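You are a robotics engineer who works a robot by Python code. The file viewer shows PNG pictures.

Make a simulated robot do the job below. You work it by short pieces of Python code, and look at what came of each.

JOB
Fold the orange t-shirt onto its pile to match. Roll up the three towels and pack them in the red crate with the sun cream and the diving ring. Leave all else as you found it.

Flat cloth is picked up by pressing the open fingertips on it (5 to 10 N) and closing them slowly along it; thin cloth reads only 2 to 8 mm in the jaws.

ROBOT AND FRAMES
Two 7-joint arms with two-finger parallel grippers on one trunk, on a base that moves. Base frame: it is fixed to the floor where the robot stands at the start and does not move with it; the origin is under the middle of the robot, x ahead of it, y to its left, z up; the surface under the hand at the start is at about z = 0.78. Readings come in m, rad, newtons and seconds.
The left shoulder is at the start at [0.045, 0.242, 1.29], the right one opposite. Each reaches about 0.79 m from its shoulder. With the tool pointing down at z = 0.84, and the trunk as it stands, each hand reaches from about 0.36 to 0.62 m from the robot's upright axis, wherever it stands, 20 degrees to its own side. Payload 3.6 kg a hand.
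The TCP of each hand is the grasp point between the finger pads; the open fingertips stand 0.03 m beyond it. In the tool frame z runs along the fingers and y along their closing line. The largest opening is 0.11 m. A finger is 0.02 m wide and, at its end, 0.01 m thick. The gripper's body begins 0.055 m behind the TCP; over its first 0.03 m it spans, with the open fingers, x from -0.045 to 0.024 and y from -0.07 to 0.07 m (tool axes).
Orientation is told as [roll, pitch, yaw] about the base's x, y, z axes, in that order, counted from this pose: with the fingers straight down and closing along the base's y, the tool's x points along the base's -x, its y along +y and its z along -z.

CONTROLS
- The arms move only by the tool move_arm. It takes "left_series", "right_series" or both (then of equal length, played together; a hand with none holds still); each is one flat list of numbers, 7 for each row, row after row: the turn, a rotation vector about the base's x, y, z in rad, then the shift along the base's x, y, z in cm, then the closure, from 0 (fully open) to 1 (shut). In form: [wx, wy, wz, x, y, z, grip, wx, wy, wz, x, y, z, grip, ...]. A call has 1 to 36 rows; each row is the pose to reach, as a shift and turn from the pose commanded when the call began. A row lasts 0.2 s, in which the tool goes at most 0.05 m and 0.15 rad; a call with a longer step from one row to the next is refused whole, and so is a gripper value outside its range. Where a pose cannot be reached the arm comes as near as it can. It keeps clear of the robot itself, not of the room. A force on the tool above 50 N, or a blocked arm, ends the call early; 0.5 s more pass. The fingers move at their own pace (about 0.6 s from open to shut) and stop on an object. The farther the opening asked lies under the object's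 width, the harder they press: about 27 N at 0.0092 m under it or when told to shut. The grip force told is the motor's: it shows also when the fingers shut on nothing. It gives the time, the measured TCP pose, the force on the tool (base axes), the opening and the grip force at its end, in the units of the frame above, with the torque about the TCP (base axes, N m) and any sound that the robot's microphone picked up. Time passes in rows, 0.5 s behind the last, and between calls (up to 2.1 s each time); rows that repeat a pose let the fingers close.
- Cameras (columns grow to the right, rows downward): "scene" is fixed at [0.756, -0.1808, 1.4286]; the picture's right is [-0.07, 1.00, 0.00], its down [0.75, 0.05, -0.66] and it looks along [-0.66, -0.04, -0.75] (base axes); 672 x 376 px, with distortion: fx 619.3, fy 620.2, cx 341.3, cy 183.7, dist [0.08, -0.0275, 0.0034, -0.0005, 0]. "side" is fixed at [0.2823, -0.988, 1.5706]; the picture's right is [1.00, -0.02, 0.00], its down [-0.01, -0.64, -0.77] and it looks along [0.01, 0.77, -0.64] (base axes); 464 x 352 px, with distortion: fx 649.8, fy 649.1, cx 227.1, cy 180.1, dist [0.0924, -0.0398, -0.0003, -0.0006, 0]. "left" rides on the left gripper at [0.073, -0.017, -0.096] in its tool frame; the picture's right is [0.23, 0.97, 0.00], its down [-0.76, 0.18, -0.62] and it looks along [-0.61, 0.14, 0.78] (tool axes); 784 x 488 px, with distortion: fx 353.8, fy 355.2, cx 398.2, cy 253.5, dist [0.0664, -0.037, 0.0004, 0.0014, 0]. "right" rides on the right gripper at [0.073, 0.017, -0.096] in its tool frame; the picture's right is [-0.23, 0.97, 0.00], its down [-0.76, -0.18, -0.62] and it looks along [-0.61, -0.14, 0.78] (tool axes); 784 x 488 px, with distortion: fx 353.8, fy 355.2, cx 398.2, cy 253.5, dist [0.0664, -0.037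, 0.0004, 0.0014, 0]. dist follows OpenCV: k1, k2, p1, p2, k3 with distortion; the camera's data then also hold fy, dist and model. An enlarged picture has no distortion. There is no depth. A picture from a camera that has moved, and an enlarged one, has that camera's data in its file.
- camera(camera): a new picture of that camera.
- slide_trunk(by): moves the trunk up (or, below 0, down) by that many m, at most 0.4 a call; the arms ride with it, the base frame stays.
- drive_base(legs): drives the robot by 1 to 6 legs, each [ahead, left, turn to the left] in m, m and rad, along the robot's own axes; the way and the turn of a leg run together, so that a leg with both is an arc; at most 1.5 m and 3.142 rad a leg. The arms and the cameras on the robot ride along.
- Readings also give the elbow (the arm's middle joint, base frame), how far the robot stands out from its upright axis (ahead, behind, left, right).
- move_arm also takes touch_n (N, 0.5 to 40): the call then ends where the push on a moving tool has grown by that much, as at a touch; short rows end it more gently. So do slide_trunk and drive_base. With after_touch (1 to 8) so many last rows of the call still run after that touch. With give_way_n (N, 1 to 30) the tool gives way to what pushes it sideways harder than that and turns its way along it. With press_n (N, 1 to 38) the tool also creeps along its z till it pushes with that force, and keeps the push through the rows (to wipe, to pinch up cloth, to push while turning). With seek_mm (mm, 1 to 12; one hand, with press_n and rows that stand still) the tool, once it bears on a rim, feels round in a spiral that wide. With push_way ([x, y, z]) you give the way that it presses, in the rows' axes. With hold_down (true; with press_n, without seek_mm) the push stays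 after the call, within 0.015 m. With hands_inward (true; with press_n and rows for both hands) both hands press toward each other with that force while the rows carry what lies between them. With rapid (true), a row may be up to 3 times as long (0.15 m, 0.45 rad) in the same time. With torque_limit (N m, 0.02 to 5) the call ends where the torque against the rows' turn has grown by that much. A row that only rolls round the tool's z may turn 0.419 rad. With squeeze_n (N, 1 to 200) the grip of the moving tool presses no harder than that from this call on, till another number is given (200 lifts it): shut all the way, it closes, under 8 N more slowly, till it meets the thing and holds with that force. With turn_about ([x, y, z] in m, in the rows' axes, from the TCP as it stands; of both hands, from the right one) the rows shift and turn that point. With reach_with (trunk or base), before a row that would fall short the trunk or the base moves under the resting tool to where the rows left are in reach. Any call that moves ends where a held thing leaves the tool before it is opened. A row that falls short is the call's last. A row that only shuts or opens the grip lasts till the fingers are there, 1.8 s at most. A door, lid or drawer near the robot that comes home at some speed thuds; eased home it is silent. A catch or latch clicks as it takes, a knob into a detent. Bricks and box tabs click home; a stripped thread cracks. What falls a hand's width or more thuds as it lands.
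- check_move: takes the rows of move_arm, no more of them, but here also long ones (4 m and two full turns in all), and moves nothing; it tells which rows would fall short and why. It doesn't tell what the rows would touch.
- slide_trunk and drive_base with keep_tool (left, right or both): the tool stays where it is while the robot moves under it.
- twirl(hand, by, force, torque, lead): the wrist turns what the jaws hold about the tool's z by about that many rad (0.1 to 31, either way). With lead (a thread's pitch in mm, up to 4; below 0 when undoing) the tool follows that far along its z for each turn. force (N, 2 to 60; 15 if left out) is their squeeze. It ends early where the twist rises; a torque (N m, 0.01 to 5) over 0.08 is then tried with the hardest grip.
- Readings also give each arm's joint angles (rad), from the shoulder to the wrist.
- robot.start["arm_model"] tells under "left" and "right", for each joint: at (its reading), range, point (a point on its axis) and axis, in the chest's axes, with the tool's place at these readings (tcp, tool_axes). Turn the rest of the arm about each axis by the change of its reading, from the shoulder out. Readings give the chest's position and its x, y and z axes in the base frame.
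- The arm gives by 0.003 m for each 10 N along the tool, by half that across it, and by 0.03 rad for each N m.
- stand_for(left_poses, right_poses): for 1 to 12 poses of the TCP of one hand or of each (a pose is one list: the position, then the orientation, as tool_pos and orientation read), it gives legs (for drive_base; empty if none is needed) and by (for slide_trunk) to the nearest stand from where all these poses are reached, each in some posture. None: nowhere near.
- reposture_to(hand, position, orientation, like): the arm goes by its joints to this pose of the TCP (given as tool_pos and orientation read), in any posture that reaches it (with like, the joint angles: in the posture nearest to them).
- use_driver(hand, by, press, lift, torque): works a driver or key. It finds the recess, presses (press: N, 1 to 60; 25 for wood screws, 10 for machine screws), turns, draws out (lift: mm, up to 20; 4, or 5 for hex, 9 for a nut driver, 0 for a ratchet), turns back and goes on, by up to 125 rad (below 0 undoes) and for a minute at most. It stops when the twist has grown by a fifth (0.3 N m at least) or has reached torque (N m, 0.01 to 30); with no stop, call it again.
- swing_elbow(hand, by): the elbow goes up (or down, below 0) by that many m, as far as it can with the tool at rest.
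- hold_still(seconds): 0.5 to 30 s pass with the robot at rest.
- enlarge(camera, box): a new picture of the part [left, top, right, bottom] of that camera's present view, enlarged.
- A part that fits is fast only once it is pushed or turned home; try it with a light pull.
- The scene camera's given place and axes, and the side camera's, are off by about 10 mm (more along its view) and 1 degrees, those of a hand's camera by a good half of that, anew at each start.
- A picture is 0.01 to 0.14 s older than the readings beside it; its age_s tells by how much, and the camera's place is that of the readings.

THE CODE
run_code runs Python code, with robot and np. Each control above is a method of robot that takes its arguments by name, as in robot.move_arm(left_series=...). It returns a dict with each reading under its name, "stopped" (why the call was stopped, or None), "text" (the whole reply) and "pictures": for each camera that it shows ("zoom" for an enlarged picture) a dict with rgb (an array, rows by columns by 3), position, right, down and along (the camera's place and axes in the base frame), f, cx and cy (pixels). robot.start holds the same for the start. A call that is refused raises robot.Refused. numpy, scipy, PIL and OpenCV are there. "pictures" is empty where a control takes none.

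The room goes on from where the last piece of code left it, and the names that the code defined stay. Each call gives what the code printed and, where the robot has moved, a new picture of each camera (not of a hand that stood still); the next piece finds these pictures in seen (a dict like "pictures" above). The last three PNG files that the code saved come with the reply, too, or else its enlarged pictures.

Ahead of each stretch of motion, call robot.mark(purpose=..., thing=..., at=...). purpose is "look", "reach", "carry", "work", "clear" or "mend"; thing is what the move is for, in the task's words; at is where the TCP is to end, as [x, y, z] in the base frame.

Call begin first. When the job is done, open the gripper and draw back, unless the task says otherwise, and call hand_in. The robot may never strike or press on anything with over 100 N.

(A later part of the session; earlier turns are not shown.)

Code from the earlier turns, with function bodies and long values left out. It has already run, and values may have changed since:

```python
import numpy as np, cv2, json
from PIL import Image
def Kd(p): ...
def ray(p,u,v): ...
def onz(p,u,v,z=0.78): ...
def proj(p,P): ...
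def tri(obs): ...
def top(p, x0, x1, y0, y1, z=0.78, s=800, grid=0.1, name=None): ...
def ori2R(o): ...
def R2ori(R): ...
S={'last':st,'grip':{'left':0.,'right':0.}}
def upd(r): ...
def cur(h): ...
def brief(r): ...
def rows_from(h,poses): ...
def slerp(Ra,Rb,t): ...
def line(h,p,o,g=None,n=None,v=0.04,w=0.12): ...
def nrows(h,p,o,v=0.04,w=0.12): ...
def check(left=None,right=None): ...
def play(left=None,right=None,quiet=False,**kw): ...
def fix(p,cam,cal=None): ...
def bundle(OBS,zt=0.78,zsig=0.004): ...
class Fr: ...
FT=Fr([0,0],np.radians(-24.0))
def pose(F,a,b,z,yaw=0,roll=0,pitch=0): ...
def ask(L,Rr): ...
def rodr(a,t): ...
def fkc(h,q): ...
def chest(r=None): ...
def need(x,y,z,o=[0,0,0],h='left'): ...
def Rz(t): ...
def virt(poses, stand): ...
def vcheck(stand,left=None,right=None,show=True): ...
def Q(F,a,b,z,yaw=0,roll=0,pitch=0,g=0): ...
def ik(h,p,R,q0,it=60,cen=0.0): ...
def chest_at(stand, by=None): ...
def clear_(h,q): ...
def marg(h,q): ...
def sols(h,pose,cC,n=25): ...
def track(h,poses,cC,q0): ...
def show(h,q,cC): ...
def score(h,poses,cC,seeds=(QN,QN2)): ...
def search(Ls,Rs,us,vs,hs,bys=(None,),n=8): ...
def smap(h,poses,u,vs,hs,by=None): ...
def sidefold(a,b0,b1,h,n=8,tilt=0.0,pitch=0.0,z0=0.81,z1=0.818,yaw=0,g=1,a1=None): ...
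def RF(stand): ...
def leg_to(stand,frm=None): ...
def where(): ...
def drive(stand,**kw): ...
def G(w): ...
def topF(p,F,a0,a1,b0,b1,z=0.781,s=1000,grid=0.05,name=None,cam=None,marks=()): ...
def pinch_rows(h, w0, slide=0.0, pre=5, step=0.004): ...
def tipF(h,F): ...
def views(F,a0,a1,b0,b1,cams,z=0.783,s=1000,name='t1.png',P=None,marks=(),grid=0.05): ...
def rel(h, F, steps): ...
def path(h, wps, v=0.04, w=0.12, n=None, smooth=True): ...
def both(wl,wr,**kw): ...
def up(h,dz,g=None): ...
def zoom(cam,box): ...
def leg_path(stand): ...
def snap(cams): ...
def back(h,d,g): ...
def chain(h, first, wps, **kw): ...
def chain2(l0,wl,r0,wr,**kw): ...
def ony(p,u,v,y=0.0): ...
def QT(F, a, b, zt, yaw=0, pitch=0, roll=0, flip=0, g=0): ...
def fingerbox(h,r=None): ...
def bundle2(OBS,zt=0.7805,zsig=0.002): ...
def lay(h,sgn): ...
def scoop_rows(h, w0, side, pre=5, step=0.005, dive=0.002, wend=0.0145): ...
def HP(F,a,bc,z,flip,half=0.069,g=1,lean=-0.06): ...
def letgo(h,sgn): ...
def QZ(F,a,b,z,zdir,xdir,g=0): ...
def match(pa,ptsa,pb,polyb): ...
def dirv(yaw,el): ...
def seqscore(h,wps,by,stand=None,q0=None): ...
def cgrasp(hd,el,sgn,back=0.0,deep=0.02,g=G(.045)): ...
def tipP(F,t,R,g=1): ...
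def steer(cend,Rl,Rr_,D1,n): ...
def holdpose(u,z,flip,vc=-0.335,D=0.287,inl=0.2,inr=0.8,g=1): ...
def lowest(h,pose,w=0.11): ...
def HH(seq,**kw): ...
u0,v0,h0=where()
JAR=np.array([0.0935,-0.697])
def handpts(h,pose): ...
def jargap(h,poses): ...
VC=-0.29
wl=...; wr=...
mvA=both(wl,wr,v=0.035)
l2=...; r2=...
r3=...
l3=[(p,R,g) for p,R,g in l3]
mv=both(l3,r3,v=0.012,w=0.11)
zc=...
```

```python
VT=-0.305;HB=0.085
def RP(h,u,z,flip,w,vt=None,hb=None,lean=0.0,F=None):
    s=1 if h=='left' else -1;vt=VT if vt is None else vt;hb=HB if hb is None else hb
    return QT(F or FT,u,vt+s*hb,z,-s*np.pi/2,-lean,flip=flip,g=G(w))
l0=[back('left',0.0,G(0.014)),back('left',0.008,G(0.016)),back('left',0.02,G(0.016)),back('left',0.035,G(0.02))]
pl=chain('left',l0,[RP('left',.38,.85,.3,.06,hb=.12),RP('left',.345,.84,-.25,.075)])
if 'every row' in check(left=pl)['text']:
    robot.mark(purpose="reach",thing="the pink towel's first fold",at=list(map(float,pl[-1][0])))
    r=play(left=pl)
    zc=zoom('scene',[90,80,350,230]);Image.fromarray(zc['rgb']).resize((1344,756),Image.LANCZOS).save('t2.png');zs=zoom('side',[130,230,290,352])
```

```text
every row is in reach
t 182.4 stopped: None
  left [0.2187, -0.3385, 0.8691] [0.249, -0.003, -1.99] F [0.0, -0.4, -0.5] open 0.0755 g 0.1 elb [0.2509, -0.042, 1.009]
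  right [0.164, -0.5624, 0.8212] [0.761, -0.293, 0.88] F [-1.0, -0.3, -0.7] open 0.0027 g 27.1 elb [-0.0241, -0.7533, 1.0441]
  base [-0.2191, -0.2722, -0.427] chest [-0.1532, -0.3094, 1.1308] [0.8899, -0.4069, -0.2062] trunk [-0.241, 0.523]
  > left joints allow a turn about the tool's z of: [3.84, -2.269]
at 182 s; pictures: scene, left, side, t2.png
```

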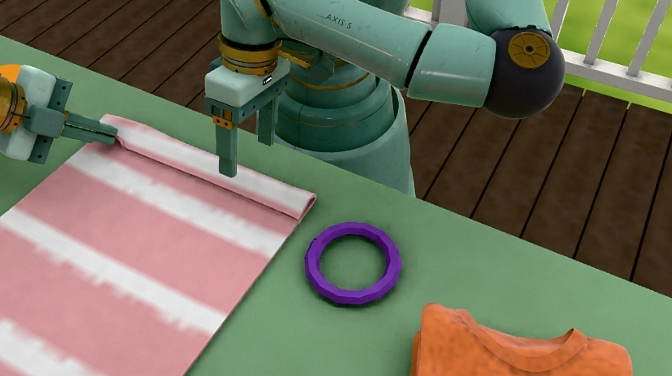

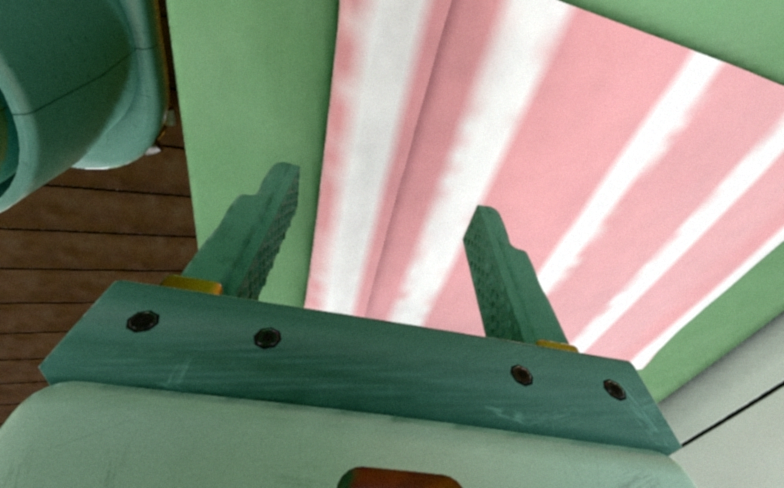

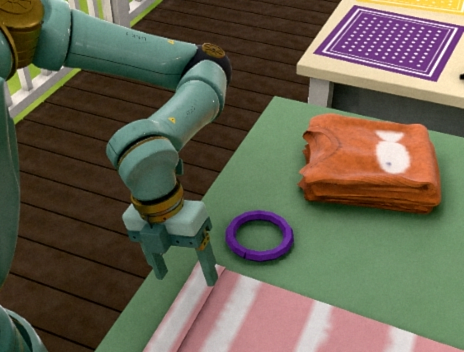

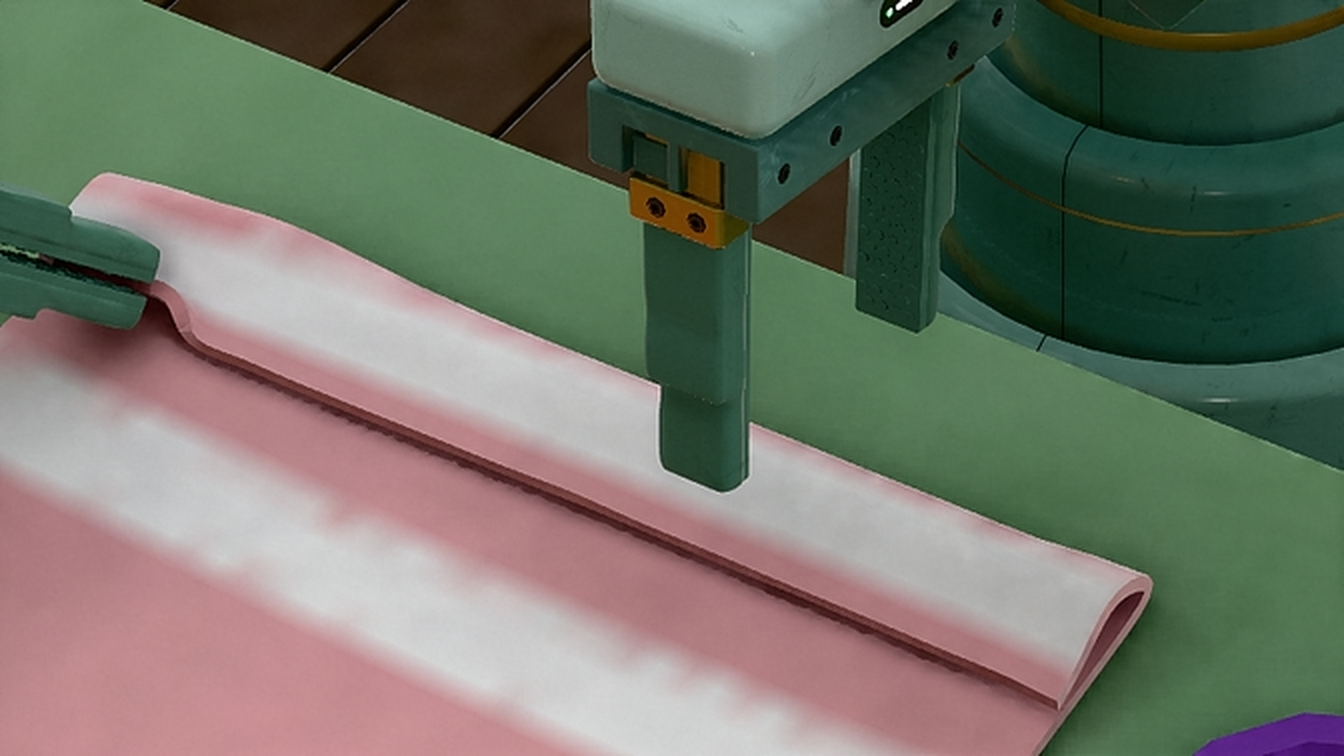

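```python
r0=[back('right',0.0,G(0.014)),back('right',0.008,G(0.016)),back('right',0.02,G(0.016)),back('right',0.035,G(0.02))]
pr=chain('right',r0,[RP('right',.385,.86,.3,.06,hb=.12,lean=.15),RP('right',.345,.84,-.25,.075)])
print(jargap('right',pr))
if 'every row' in check(right=pr)['text']:
    robot.mark(purpose="reach",thing="the pink towel's first fold",at=list(map(float,pr[-1][0])))
    r=play(right=pr)
    zc=zoom('scene',[90,80,350,230]);Image.fromarray(zc['rgb']).resize((1344,756),Image.LANCZOS).save('t2.png')
    views(FT,0.26,0.46,-0.5,-0.11,['scene','left','right'],s=1200,z=0.788,grid=0.02,P={**snap(['left','right']),'scene':zc})
    for u in [.36,.40,.44]:
        for f0,f1 in [(-.6,.8),(-.8,.95)]:
            print(u,f0,f1,end=' ');check(left=[RP('left',u,.79,f0,.03),RP('left',u,.8,0,.03),RP('left',u,.8,f1,.03)],right=[RP('right',u,.79,f0,.03),RP('right',u,.8,0,.03),RP('right',u,.8,f1,.03)])
```

```text
0.014
every row is in reach
t 185.9 stopped: None
  left [0.2192, -0.338, 0.869] [0.246, -0.003, -1.991] F [-0.1, 0.0, -0.2] open 0.0755 g 0.0 elb [0.251, -0.041, 1.0089]
  right [0.1499, -0.4938, 0.8694] [-0.252, -0.002, 1.152] F [0.1, 0.2, 0.3] open 0.0746 g 0.0 elb [0.0081, -0.7321, 1.138]
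  base [-0.2191, -0.2722, -0.427] chest [-0.153, -0.3094, 1.1303] [0.8898, -0.4069, -0.2067] trunk [-0.241, 0.523]
  > right joints allow a turn about the tool's z of: [0.524, -6.283]
0.36 -0.6 0.8 right hand would fall short: row 1 (row 1: joint 5, 7 at its end (1 is at the shoulder); short by 0.016 m and 0.105 rad; another posture of the arm reaches the last pose; with reach_with the robot looks for a place from which the rows are in reach)
0.36 -0.8 0.95 left hand would fall short: row 3 (row 3: joint 5 at its end (1 is at the shoulder); short by 0.004 m and 0.14 rad; another posture of the arm reaches the last pose; with reach_with the robot looks for a place from which the rows are in reach)
right hand would fall short: row 1, 2 (row 1: joint 5, 7 at its end (1 is at the shoulder); short by 0.031 m and 0.297 rad; another posture of the arm reaches the last pose; with reach_with the robot looks for a place from which the rows are in reach)
0.4 -0.6 0.8 right hand would fall short: row 1, 3 (row 1: joint 5, 7 at its end (1 is at the shoulder); short by 0.01 m and 0.052 rad; the last pose is in reach with the trunk moved by -0.1 m; with reach_with the robot looks for a place from which the rows are in reach)
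0.4 -0.8 0.95 left hand would fall short: row 3 (row 3: joint 5 at its end (1 is at the shoulder); short by 0.004 m and 0.175 rad; the last pose is in reach with the trunk moved by -0.1 m; with reach_with the robot looks for a place from which the rows are in reach)
right hand would fall short: row 1, 2, 3 (row 1: joint 5, 7 at its end (1 is at the shoulder); short by 0.034 m and 0.262 rad; the last pose is in reach with the trunk moved by -0.15 m; with reach_with the robot looks for a place from which the rows are in reach)
0.44 -0.6 0.8 left hand would fall short: row 3 (row 3: the arm is stretched; short by 0.004 m and 0.105 rad; the last pose is in reach with the trunk moved by -0.15 m; with reach_with the robot looks for a place from which the rows are in reach)
right hand would fall short: row 3 (row 3: the arm is stretched; short by 0.008 m and 0.244 rad; the last pose is in reach with the trunk moved by -0.2 m; with reach_with the robot looks for a place from which the rows are in reach)
0.44 -0.8 0.95 left hand would fall short: row 3 (row 3: the arm is stretched; short by 0.009 m and 0.262 rad; the last pose is in reach with the trunk moved by -0.15 m; with reach_with the robot looks for a place from which the rows are in reach)
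right hand would fall short: row 1, 2, 3 (row 1: joint 5, 7 at its end (1 is at the shoulder); short by 0.037 m and 0.227 rad; the last pose is in reach with the trunk moved by -0.15 m; with reach_with the robot looks for a place from which the rows are in reach)
at 186 s; pictures: scene, right, side, t2.png, t1.png
```

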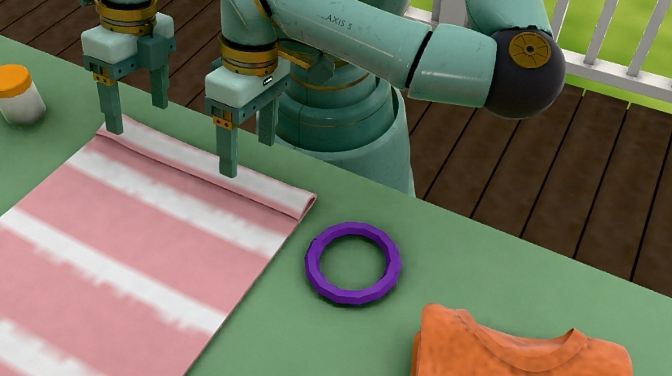

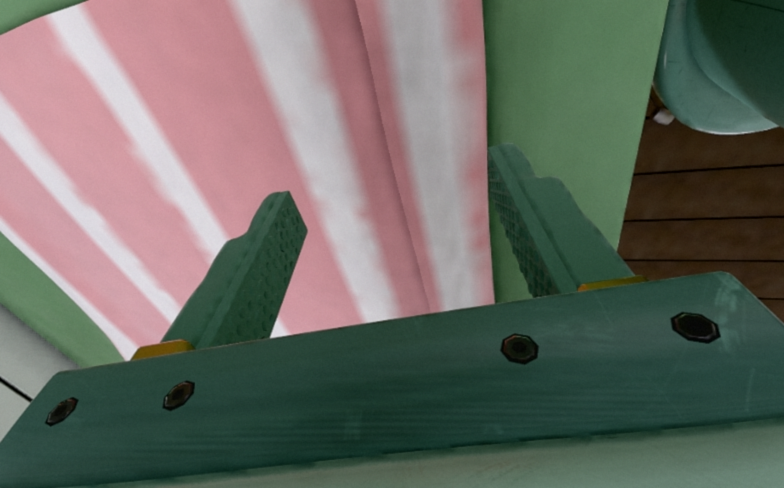

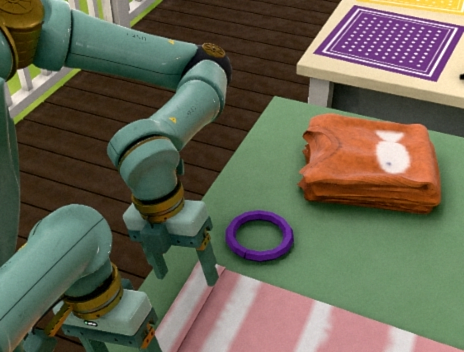

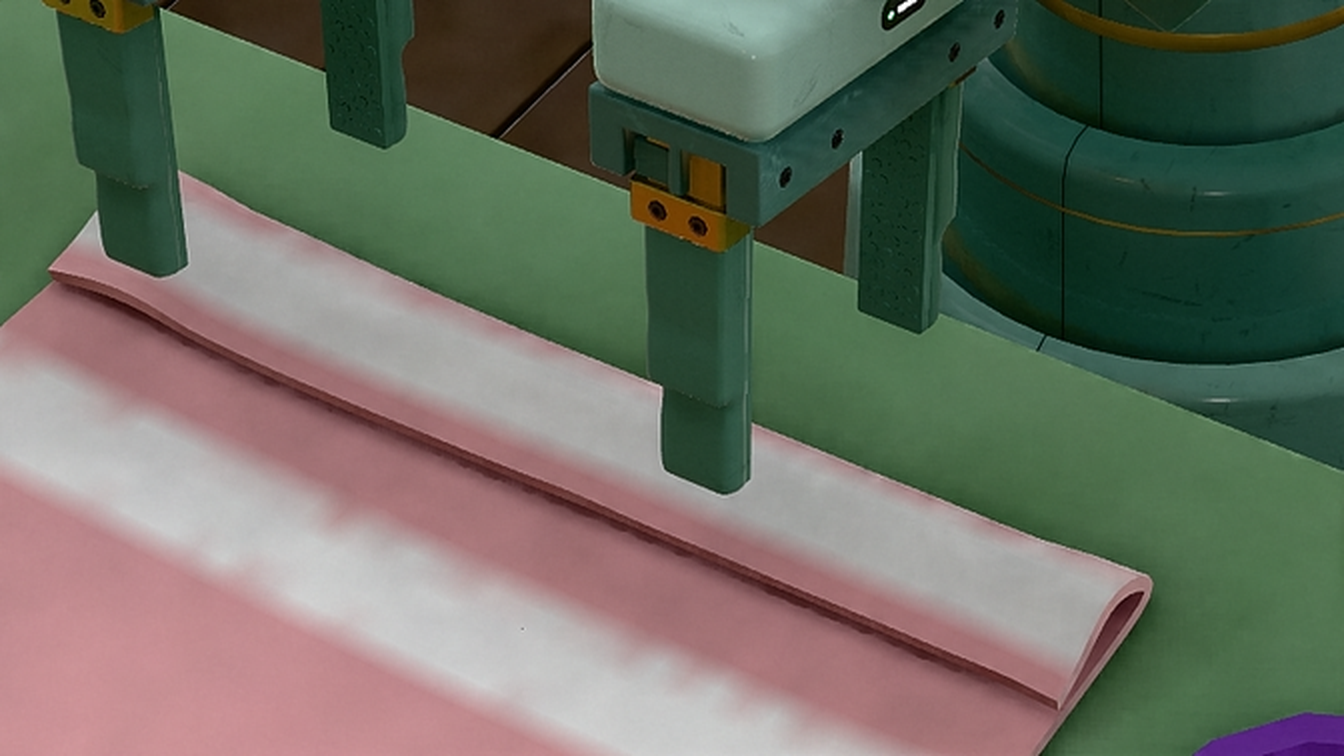

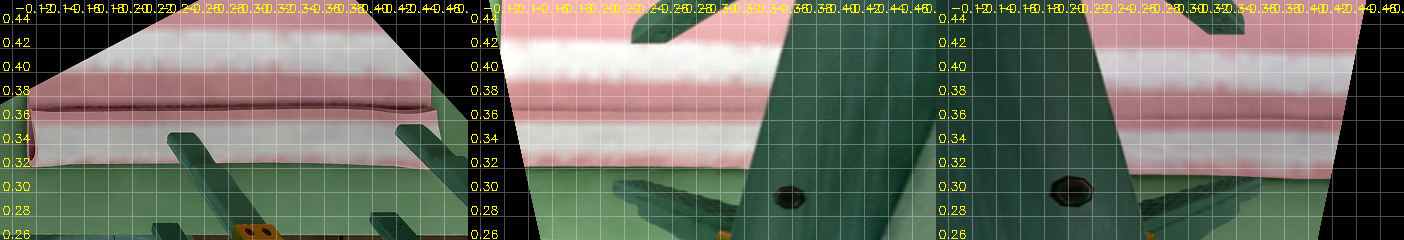

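```python
DU={'left':0.0,'right':-0.007}
def RP2(u,z,flip,w,**kw): return RP('left',u+DU['left'],z+DZ['left'],flip,w,**kw),RP('right',u+DU['right'],z+DZ['right'],flip,w,**kw)
DZ={'left':0.0,'right':0.0}
def R2(seq,**kw):
    pp=[RP2(*s,**kw) for s in seq];return dict(left=[p[0] for p in pp],right=[p[1] for p in pp])
W0=0.066
w_=R2([(.341,.81,-.06,W0),(.341,.789,-.03,W0)]);mv=both(w_['left'],w_['right'],v=0.02,w=0.1)
if 'every row' in check(**mv)['text']:
    robot.mark(purpose="work",thing="the pink towel: tuck the core of the roll",at=list(map(float,mv['left'][-1][0])))
    r=play(**mv,quiet=True)
    r=play(left=[mv['left'][-1]]*5,right=[mv['right'][-1]]*5,press_n=3)
    print(tipF('left',FT),tipF('right',FT))
    zc=zoom('scene',[90,80,350,230]);Image.fromarray(zc['rgb']).resize((1344,756),Image.LANCZOS).save('t2.png')
```

```text
every row is in reach
t 188.5 stopped: None
  left [0.2217, -0.3394, 0.8143] [0.033, 0.002, -1.99] F [-0.5, -0.4, 0.1] open 0.0666 g 0.0 elb [0.2409, -0.0491, 0.9839]
  right [0.1463, -0.4914, 0.8141] [-0.032, 0.005, 1.152] F [-0.3, 0.1, 0.1] open 0.0656 g 0.0 elb [0.0099, -0.7289, 1.0941]
  base [-0.2191, -0.2722, -0.427] chest [-0.1529, -0.3091, 1.1303] [0.8898, -0.4068, -0.2067] trunk [-0.241, 0.523]
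  > left joints allow a turn about the tool's z of: [3.665, -2.618]
  > right joints allow a turn about the tool's z of: [0.698, -5.934]
[ 0.34156928 -0.21982417  0.78431639] [ 0.33448194 -0.38956051  0.78411573]
at 189 s; pictures: scene, right, left, side, t2.png
```

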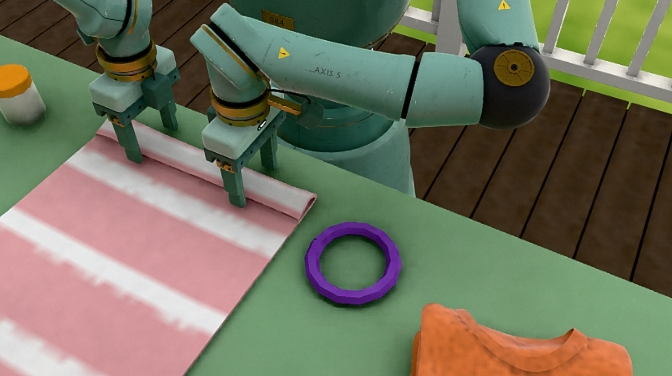

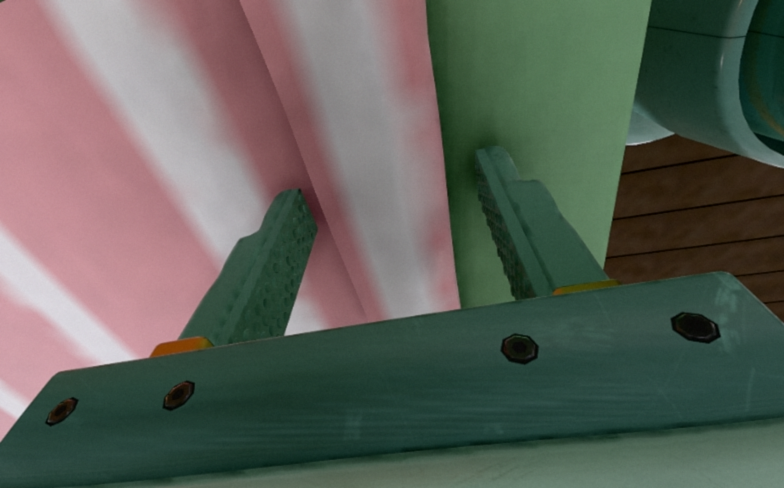

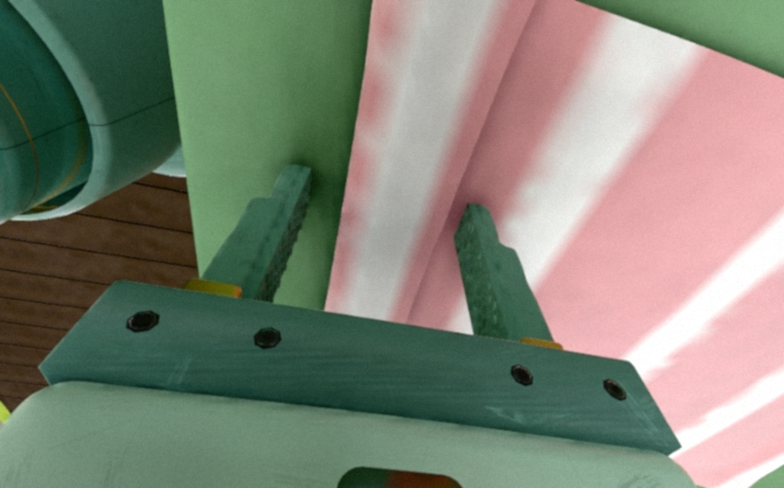

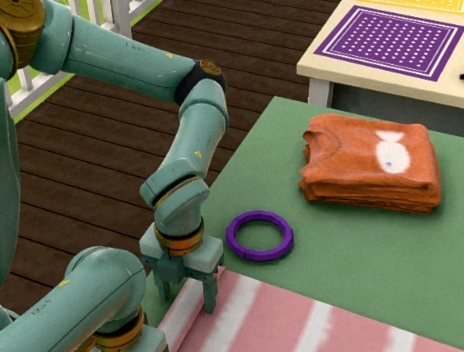

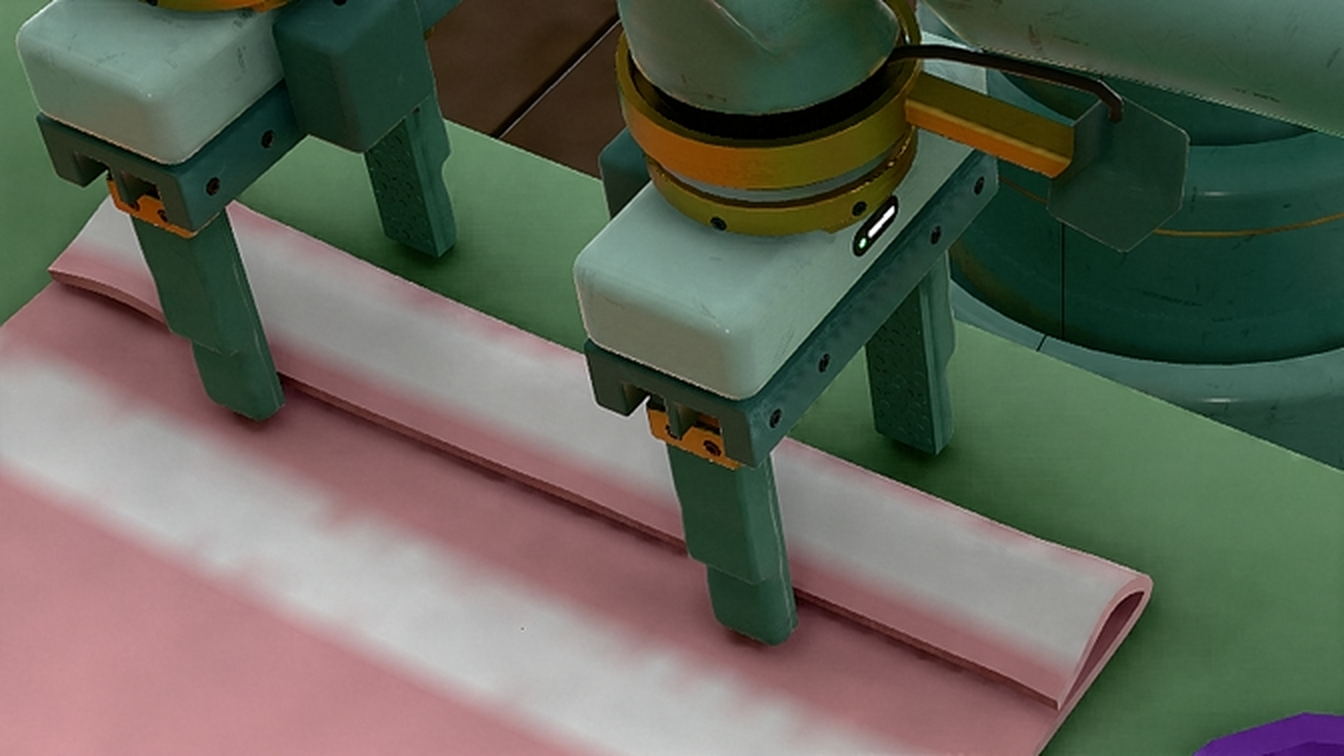

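```python
seq=[(.341-(W0-w)/2,.785,0.0,w) for w in [.06,.053,.046,.039,.032,.026,.02,.02]]
r=play(**R2(seq))
zc=zoom('scene',[90,80,350,230]);Image.fromarray(zc['rgb']).resize((1344,756),Image.LANCZOS).save('t2.png')
```

```text
t 190.3 stopped: None
  left [0.2012, -0.3304, 0.8143] [-0.005, -0.001, -1.99] F [0.5, -0.4, 0.2] open 0.0195 g 0.2 elb [0.2411, -0.0441, 0.9852]
  right [0.1262, -0.4833, 0.8153] [-0.002, -0.003, 1.152] F [0.1, -0.5, 0.5] open 0.0205 g 1.5 elb [0.0061, -0.7332, 1.09]
  base [-0.2191, -0.2722, -0.427] chest [-0.1529, -0.3091, 1.1303] [0.8898, -0.4069, -0.2067] trunk [-0.241, 0.523]
  > left joints allow a turn about the tool's z of: [3.84, -2.443]
  > right joints allow a turn about the tool's z of: [0.698, -5.934]
at 190 s; pictures: scene, right, left, side, t2.png
```

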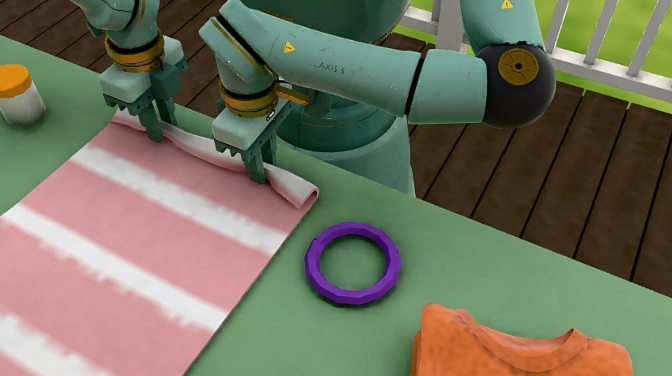

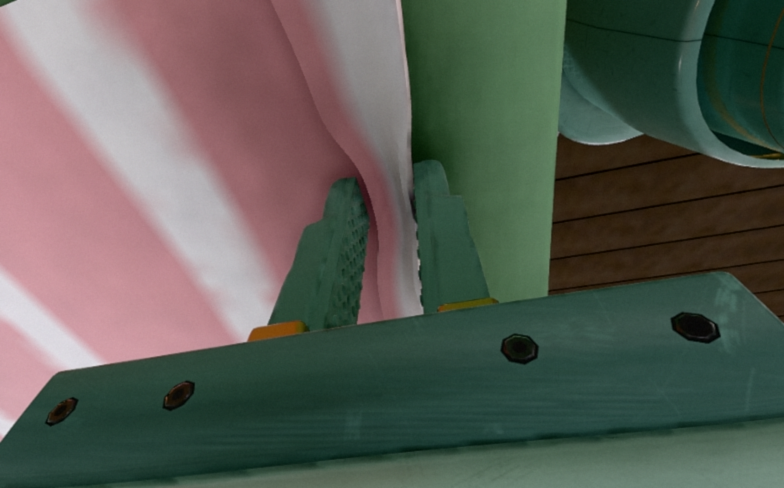

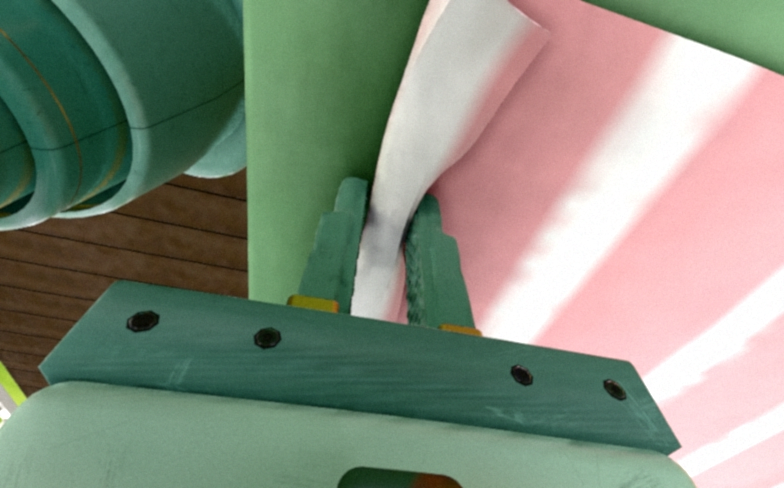

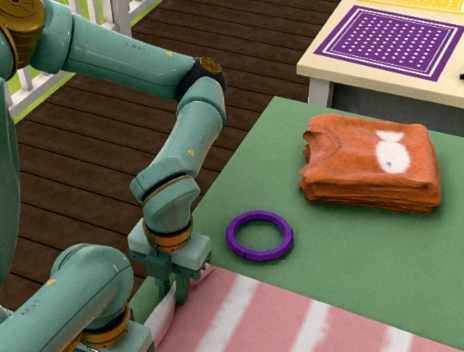

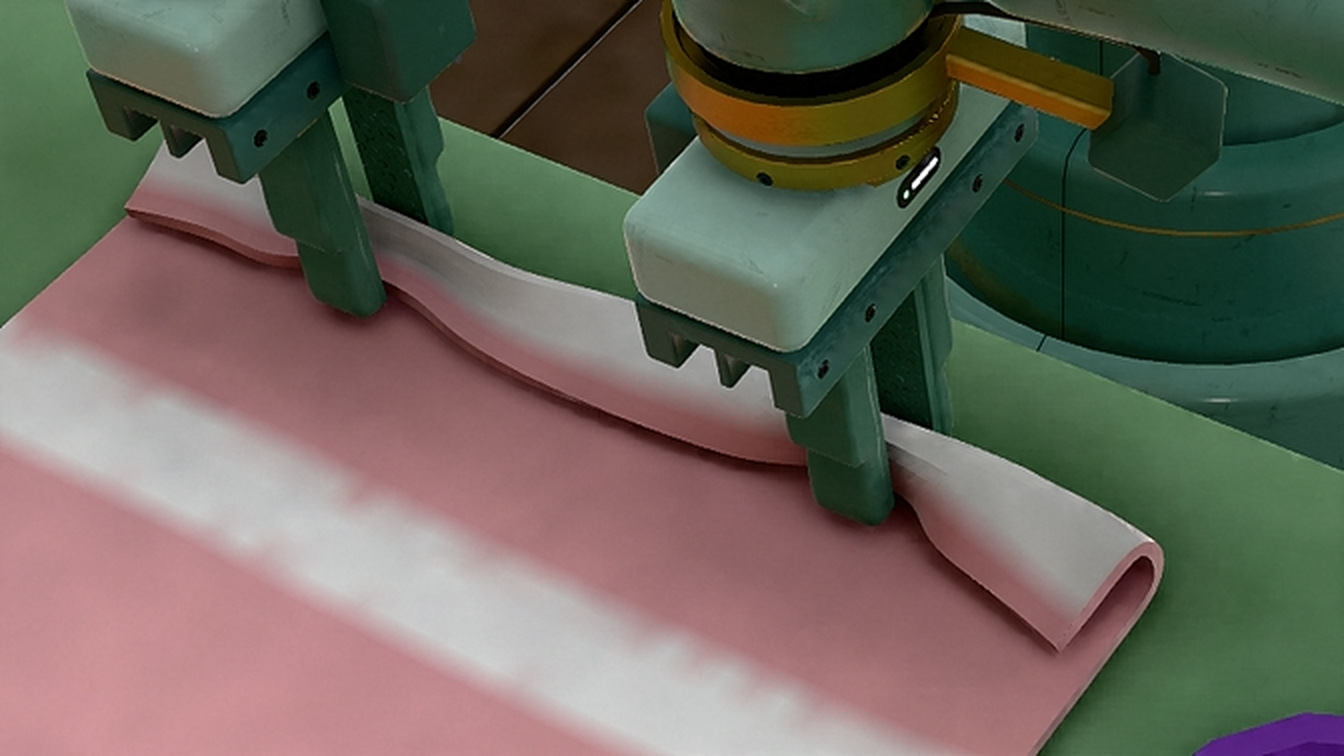

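```python
seq=[(.316,.7855,0,.012),(.315,.786,0,0),(.315,.787,0,0),(.316,.790,.1,0),(.318,.793,.23,0),(.321,.795,.36,0),(.325,.797,.49,0),(.329,.798,.62,0),(.333,.798,.74,0),(.336,.798,.84,0)]
mv=R2(seq);print(jargap('right',mv['right']),lowest('left',mv['left'][-1]))
if 'every row' in check(**mv)['text']:
    robot.mark(purpose="work",thing="the pink towel: roll it",at=list(map(float,mv['left'][-1][0])))
    r=play(**mv)
    zc=zoom('scene',[90,80,350,230]);Image.fromarray(zc['rgb']).resize((1344,756),Image.LANCZOS).save('t2.png');zs=zoom('side',[130,230,290,352]);Image.fromarray(zs['rgb']).resize((928,704),Image.LANCZOS).save('t3.png')
```

```text
0.088 0.802609321798551
every row is in reach
t 193.4 stopped: None
  left [0.2373, -0.3471, 0.8171] [-0.832, -0.004, -1.981] F [-1.5, -5.7, 1.5] open 0.0048 g 27.3 elb [0.259, -0.1481, 1.0292]
  right [0.1624, -0.4975, 0.8183] [0.847, -0.011, 1.147] F [1.1, 4.3, -0.6] open 0.0066 g 19.9 elb [0.0459, -0.657, 1.0581]
  base [-0.2191, -0.2722, -0.427] chest [-0.1529, -0.3093, 1.1303] [0.8898, -0.4068, -0.2068] trunk [-0.241, 0.523]
  > left joints allow a turn about the tool's z of: [0.0, 0.0]
  > right joints allow a turn about the tool's z of: [1.222, -4.538]
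at 194 s; pictures: scene, right, left, side, t2.png, t3.png
```

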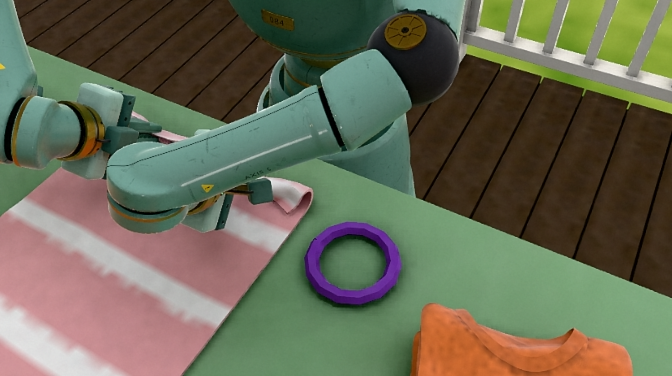

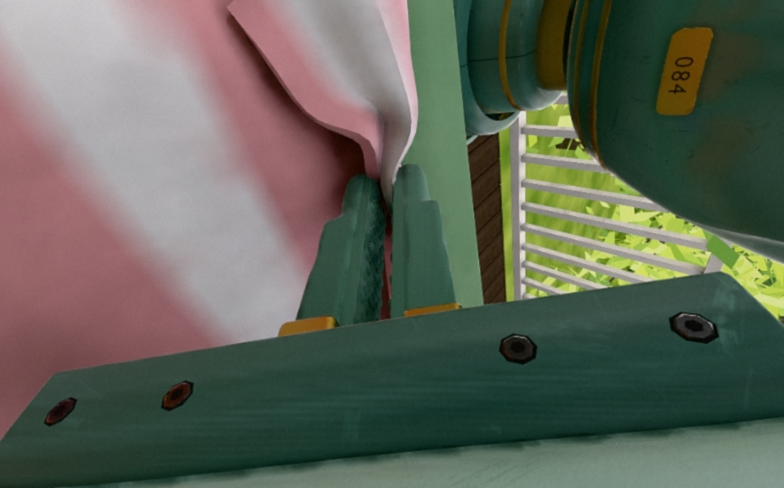

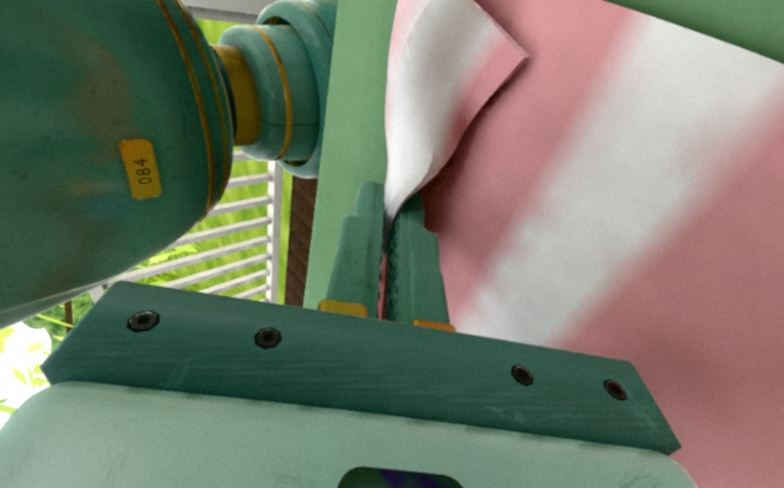

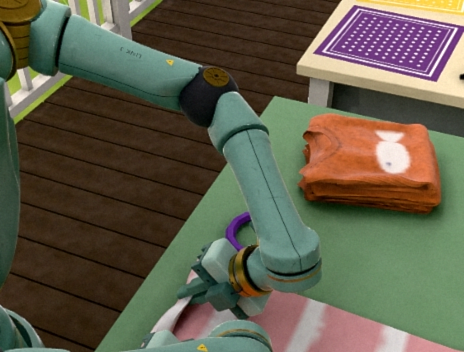

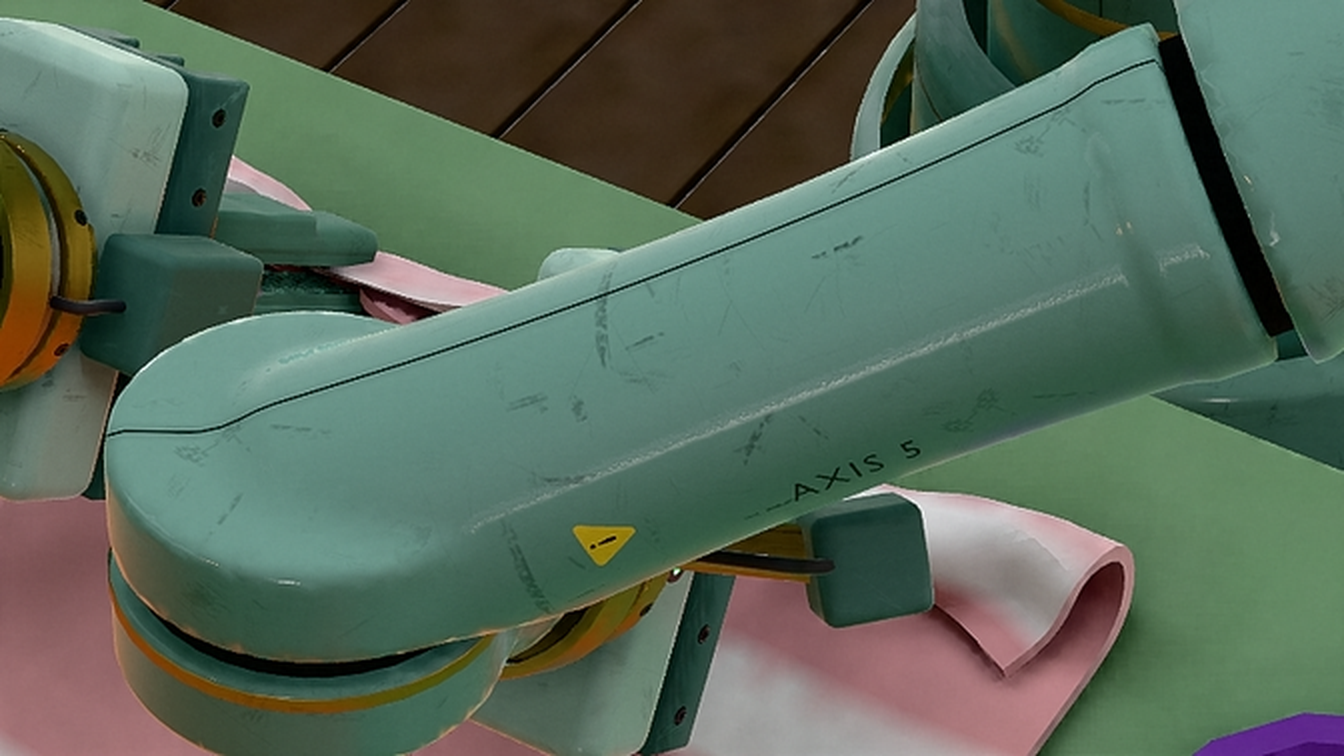

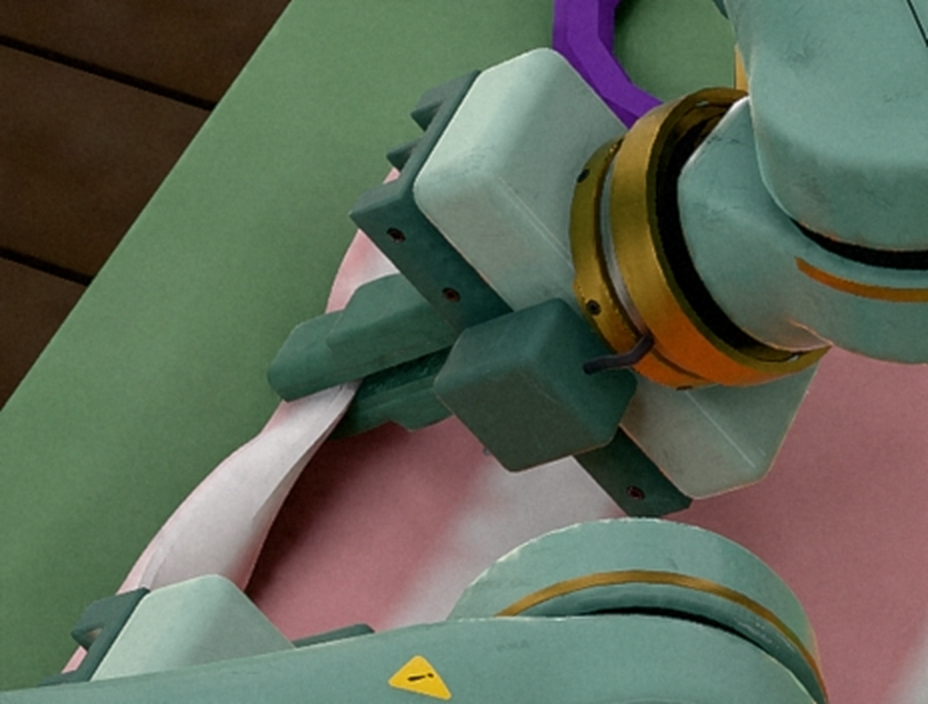

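```python
def outrows(h,w,d=(0,0.008,0.02,0.034)):
    p,R=cur(h);s=-1 if h=='left' else 1   # s*y points to the near (upper) finger
    return [(p-k*R[:,2]+s*R[:,1]*0.003+[0,0,0.1*k],R,G(w)) for k in d]
HB=0.148
w_=R2([(.36,.845,.35,.06),(.335,.835,-.1,.066)])
mv=chain2(outrows('left',.018),w_['left'],outrows('right',.018),w_['right'])
print(jargap('right',mv['right']))
if 'every row' in check(**mv)['text']:
    robot.mark(purpose="mend",thing="the pink towel: take the fold at its ends",at=list(map(float,mv['left'][-1][0])))
    r=play(**mv)
    zc=zoom('scene',[90,80,350,230]);Image.fromarray(zc['rgb']).resize((1344,756),Image.LANCZOS).save('t2.png')
    views(FT,0.26,0.46,-0.5,-0.11,['scene','left','right'],s=1200,z=0.788,grid=0.02,P={**snap(['left','right']),'scene':zc})
```

```text
0.089
left hand would fall short: row 1, 2, 3, 4 (row 1: joint 5 at its end (1 is at the shoulder); short by 0.005 m and 0.017 rad; another posture of the arm reaches the last pose; with reach_with the robot looks for a place from which the rows are in reach)
at 194 s; pictures: scene, side
```

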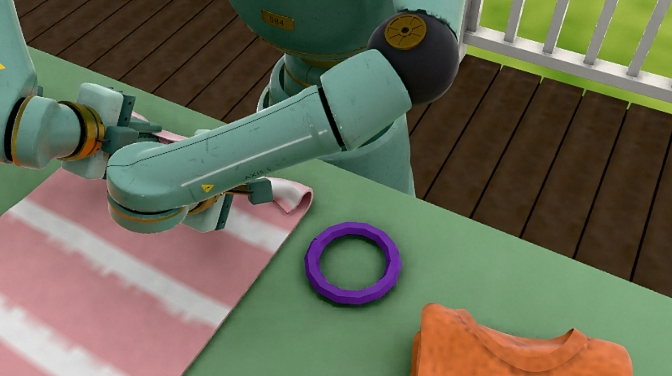

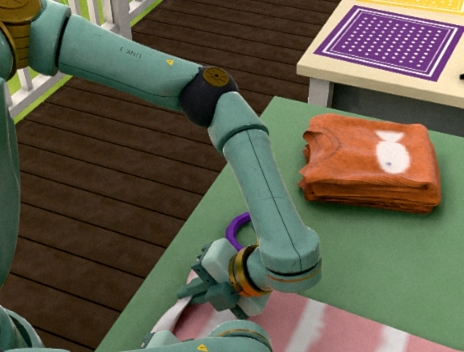

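```python
o=R2([(.335,.800,.8,.018),(.342,.806,.75,.018),(.351,.815,.68,.018),(.36,.827,.6,.02)],hb=0.085)
mv=chain2(o['left'],w_['left'],o['right'],w_['right'])
if 'every row' in check(**mv)['text']:
    robot.mark(purpose="mend",thing="the pink towel: take the fold at its ends",at=list(map(float,mv['left'][-1][0])))
    r=play(**mv)
    zc=zoom('scene',[90,80,350,230]);Image.fromarray(zc['rgb']).resize((1344,756),Image.LANCZOS).save('t2.png')
    views(FT,0.26,0.46,-0.5,-0.11,['scene','left','right'],s=1200,z=0.788,grid=0.02,P={**snap(['left','right']),'scene':zc})
```

```text
every row is in reach
t 196.3 stopped: None
  left [0.2396, -0.2771, 0.8665] [0.096, 0.005, -1.99] F [0.1, -0.3, -0.3] open 0.0648 g 0.1 elb [0.2469, 0.0181, 1.052]
  right [0.1114, -0.5476, 0.8647] [-0.105, 0.011, 1.146] F [-0.1, 0.1, -0.2] open 0.065 g 0.0 elb [-0.0401, -0.781, 1.1318]
  base [-0.2191, -0.2722, -0.427] chest [-0.1532, -0.3091, 1.1303] [0.8899, -0.4068, -0.2065] trunk [-0.241, 0.523]
  > left joints allow a turn about the tool's z of: [3.491, -2.618]
  > right joints allow a turn about the tool's z of: [0.698, -5.934]
at 196 s; pictures: scene, right, left, side, t2.png, t1.png
```

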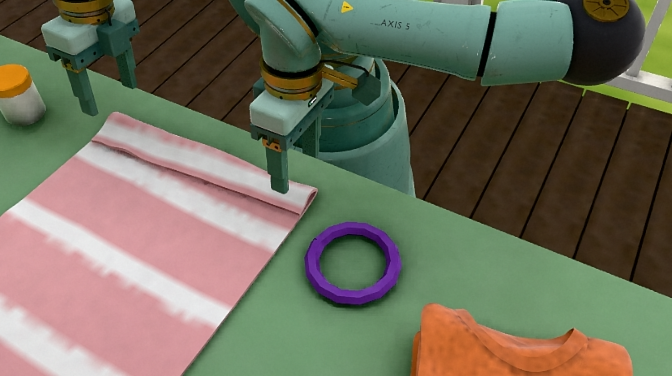

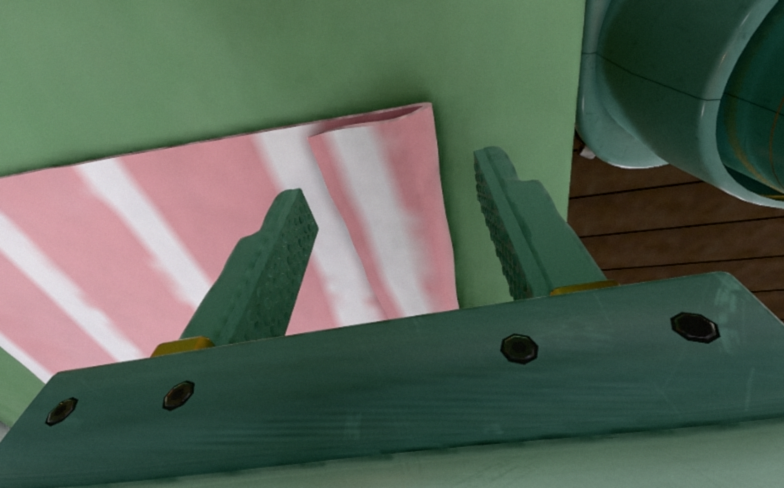

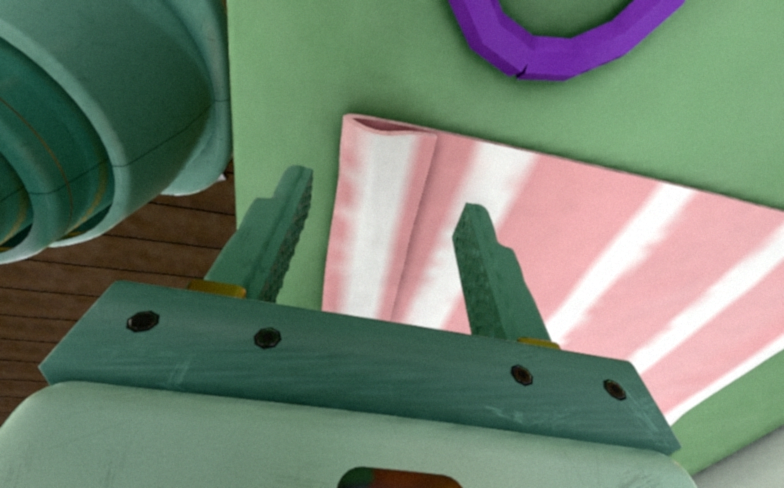

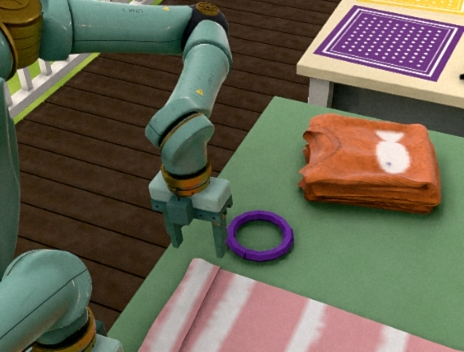

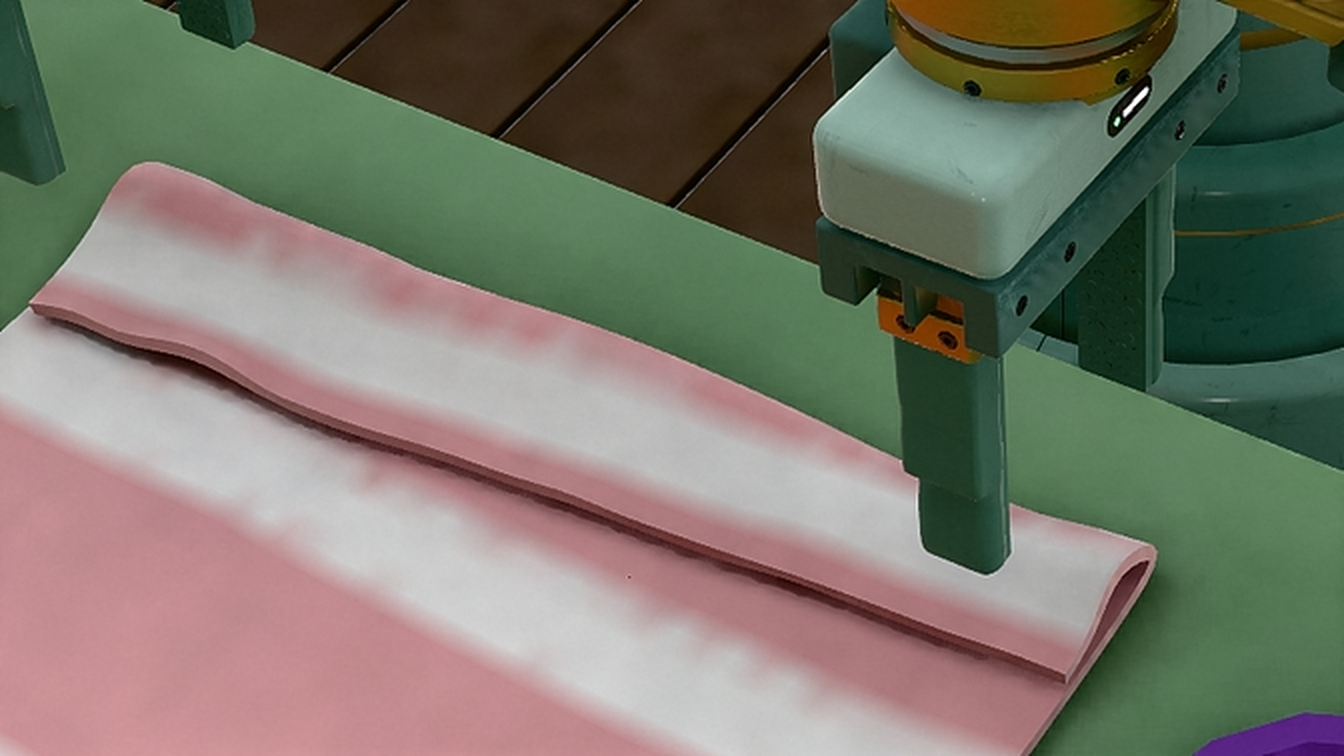

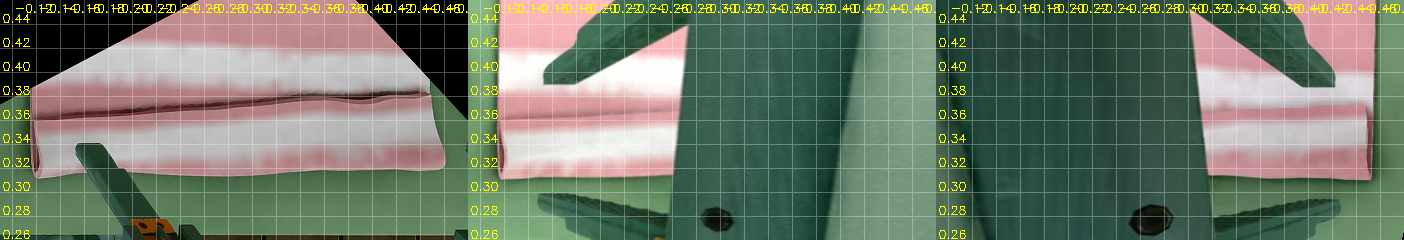

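```python
def RPv(h,u,v,z,flip,w,lean=0.0,yaw=0.0):
    s=1 if h=='left' else -1
    return QT(FT,u,v,z,-s*np.pi/2+yaw,-lean,flip=flip,g=G(w))
vL,vR=-0.152,-0.446;nL,nR=0.311,0.297;wL,wR=0.056,0.082
a=[RPv('left',nL+wL/2,vL,.81,-.03,wL),RPv('left',nL+wL/2,vL,.786,0,wL)];b=[RPv('right',nR+wR/2,vR,.81,-.03,wR),RPv('right',nR+wR/2,vR,.786,0,wR)]
mv=both(a,b,v=0.02)
for t in np.arange(1,8)/7:
    w1=wL+(0.016-wL)*t;w2=wR+(0.016-wR)*t
    mv['left'].append(RPv('left',nL+w1/2,vL,.786,0,w1));mv['right'].append(RPv('right',nR+w2/2,vR,.786,0,w2))
for z,dv in [(.786,0),(.786,0),(.787,0),(.793,.001),(.801,.002)]:
    mv['left'].append(RPv('left',nL+.006,vL+dv,z,0,0));mv['right'].append(RPv('right',nR+.006+(z-.786)*.4,vR-dv,z,0,0))
print(jargap('right',mv['right']))
if 'every row' in check(**mv)['text']:
    robot.mark(purpose="work",thing="the pink towel: tuck the core of the roll",at=list(map(float,mv['left'][-1][0])))
    r=play(**mv)
    zc=zoom('scene',[90,80,350,230]);Image.fromarray(zc['rgb']).resize((1344,756),Image.LANCZOS).save('t2.png');zs=zoom('side',[130,230,290,352]);Image.fromarray(zs['rgb']).resize((928,704),Image.LANCZOS).save('t3.png')
```

```text
0.059
every row is in reach
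t 199.8 stopped: None
  left [0.2284, -0.2664, 0.8306] [-0.004, 0.004, -1.99] F [0.1, -0.6, -0.1] open 0.0085 g 3.0 elb [0.2411, 0.022, 1.035]
  right [0.1007, -0.5347, 0.8308] [-0.002, 0.002, 1.152] F [0.1, 0.6, -0.8] open 0.0157 g 25.5 elb [-0.0331, -0.775, 1.107]
  base [-0.2191, -0.2722, -0.427] chest [-0.1528, -0.3093, 1.13] [0.8897, -0.4068, -0.2071] trunk [-0.241, 0.523]
  > left joints allow a turn about the tool's z of: [3.665, -2.618]
  > right joints allow a turn about the tool's z of: [0.698, -5.934]
at 200 s; pictures: scene, right, left, side, t2.png, t3.png
```

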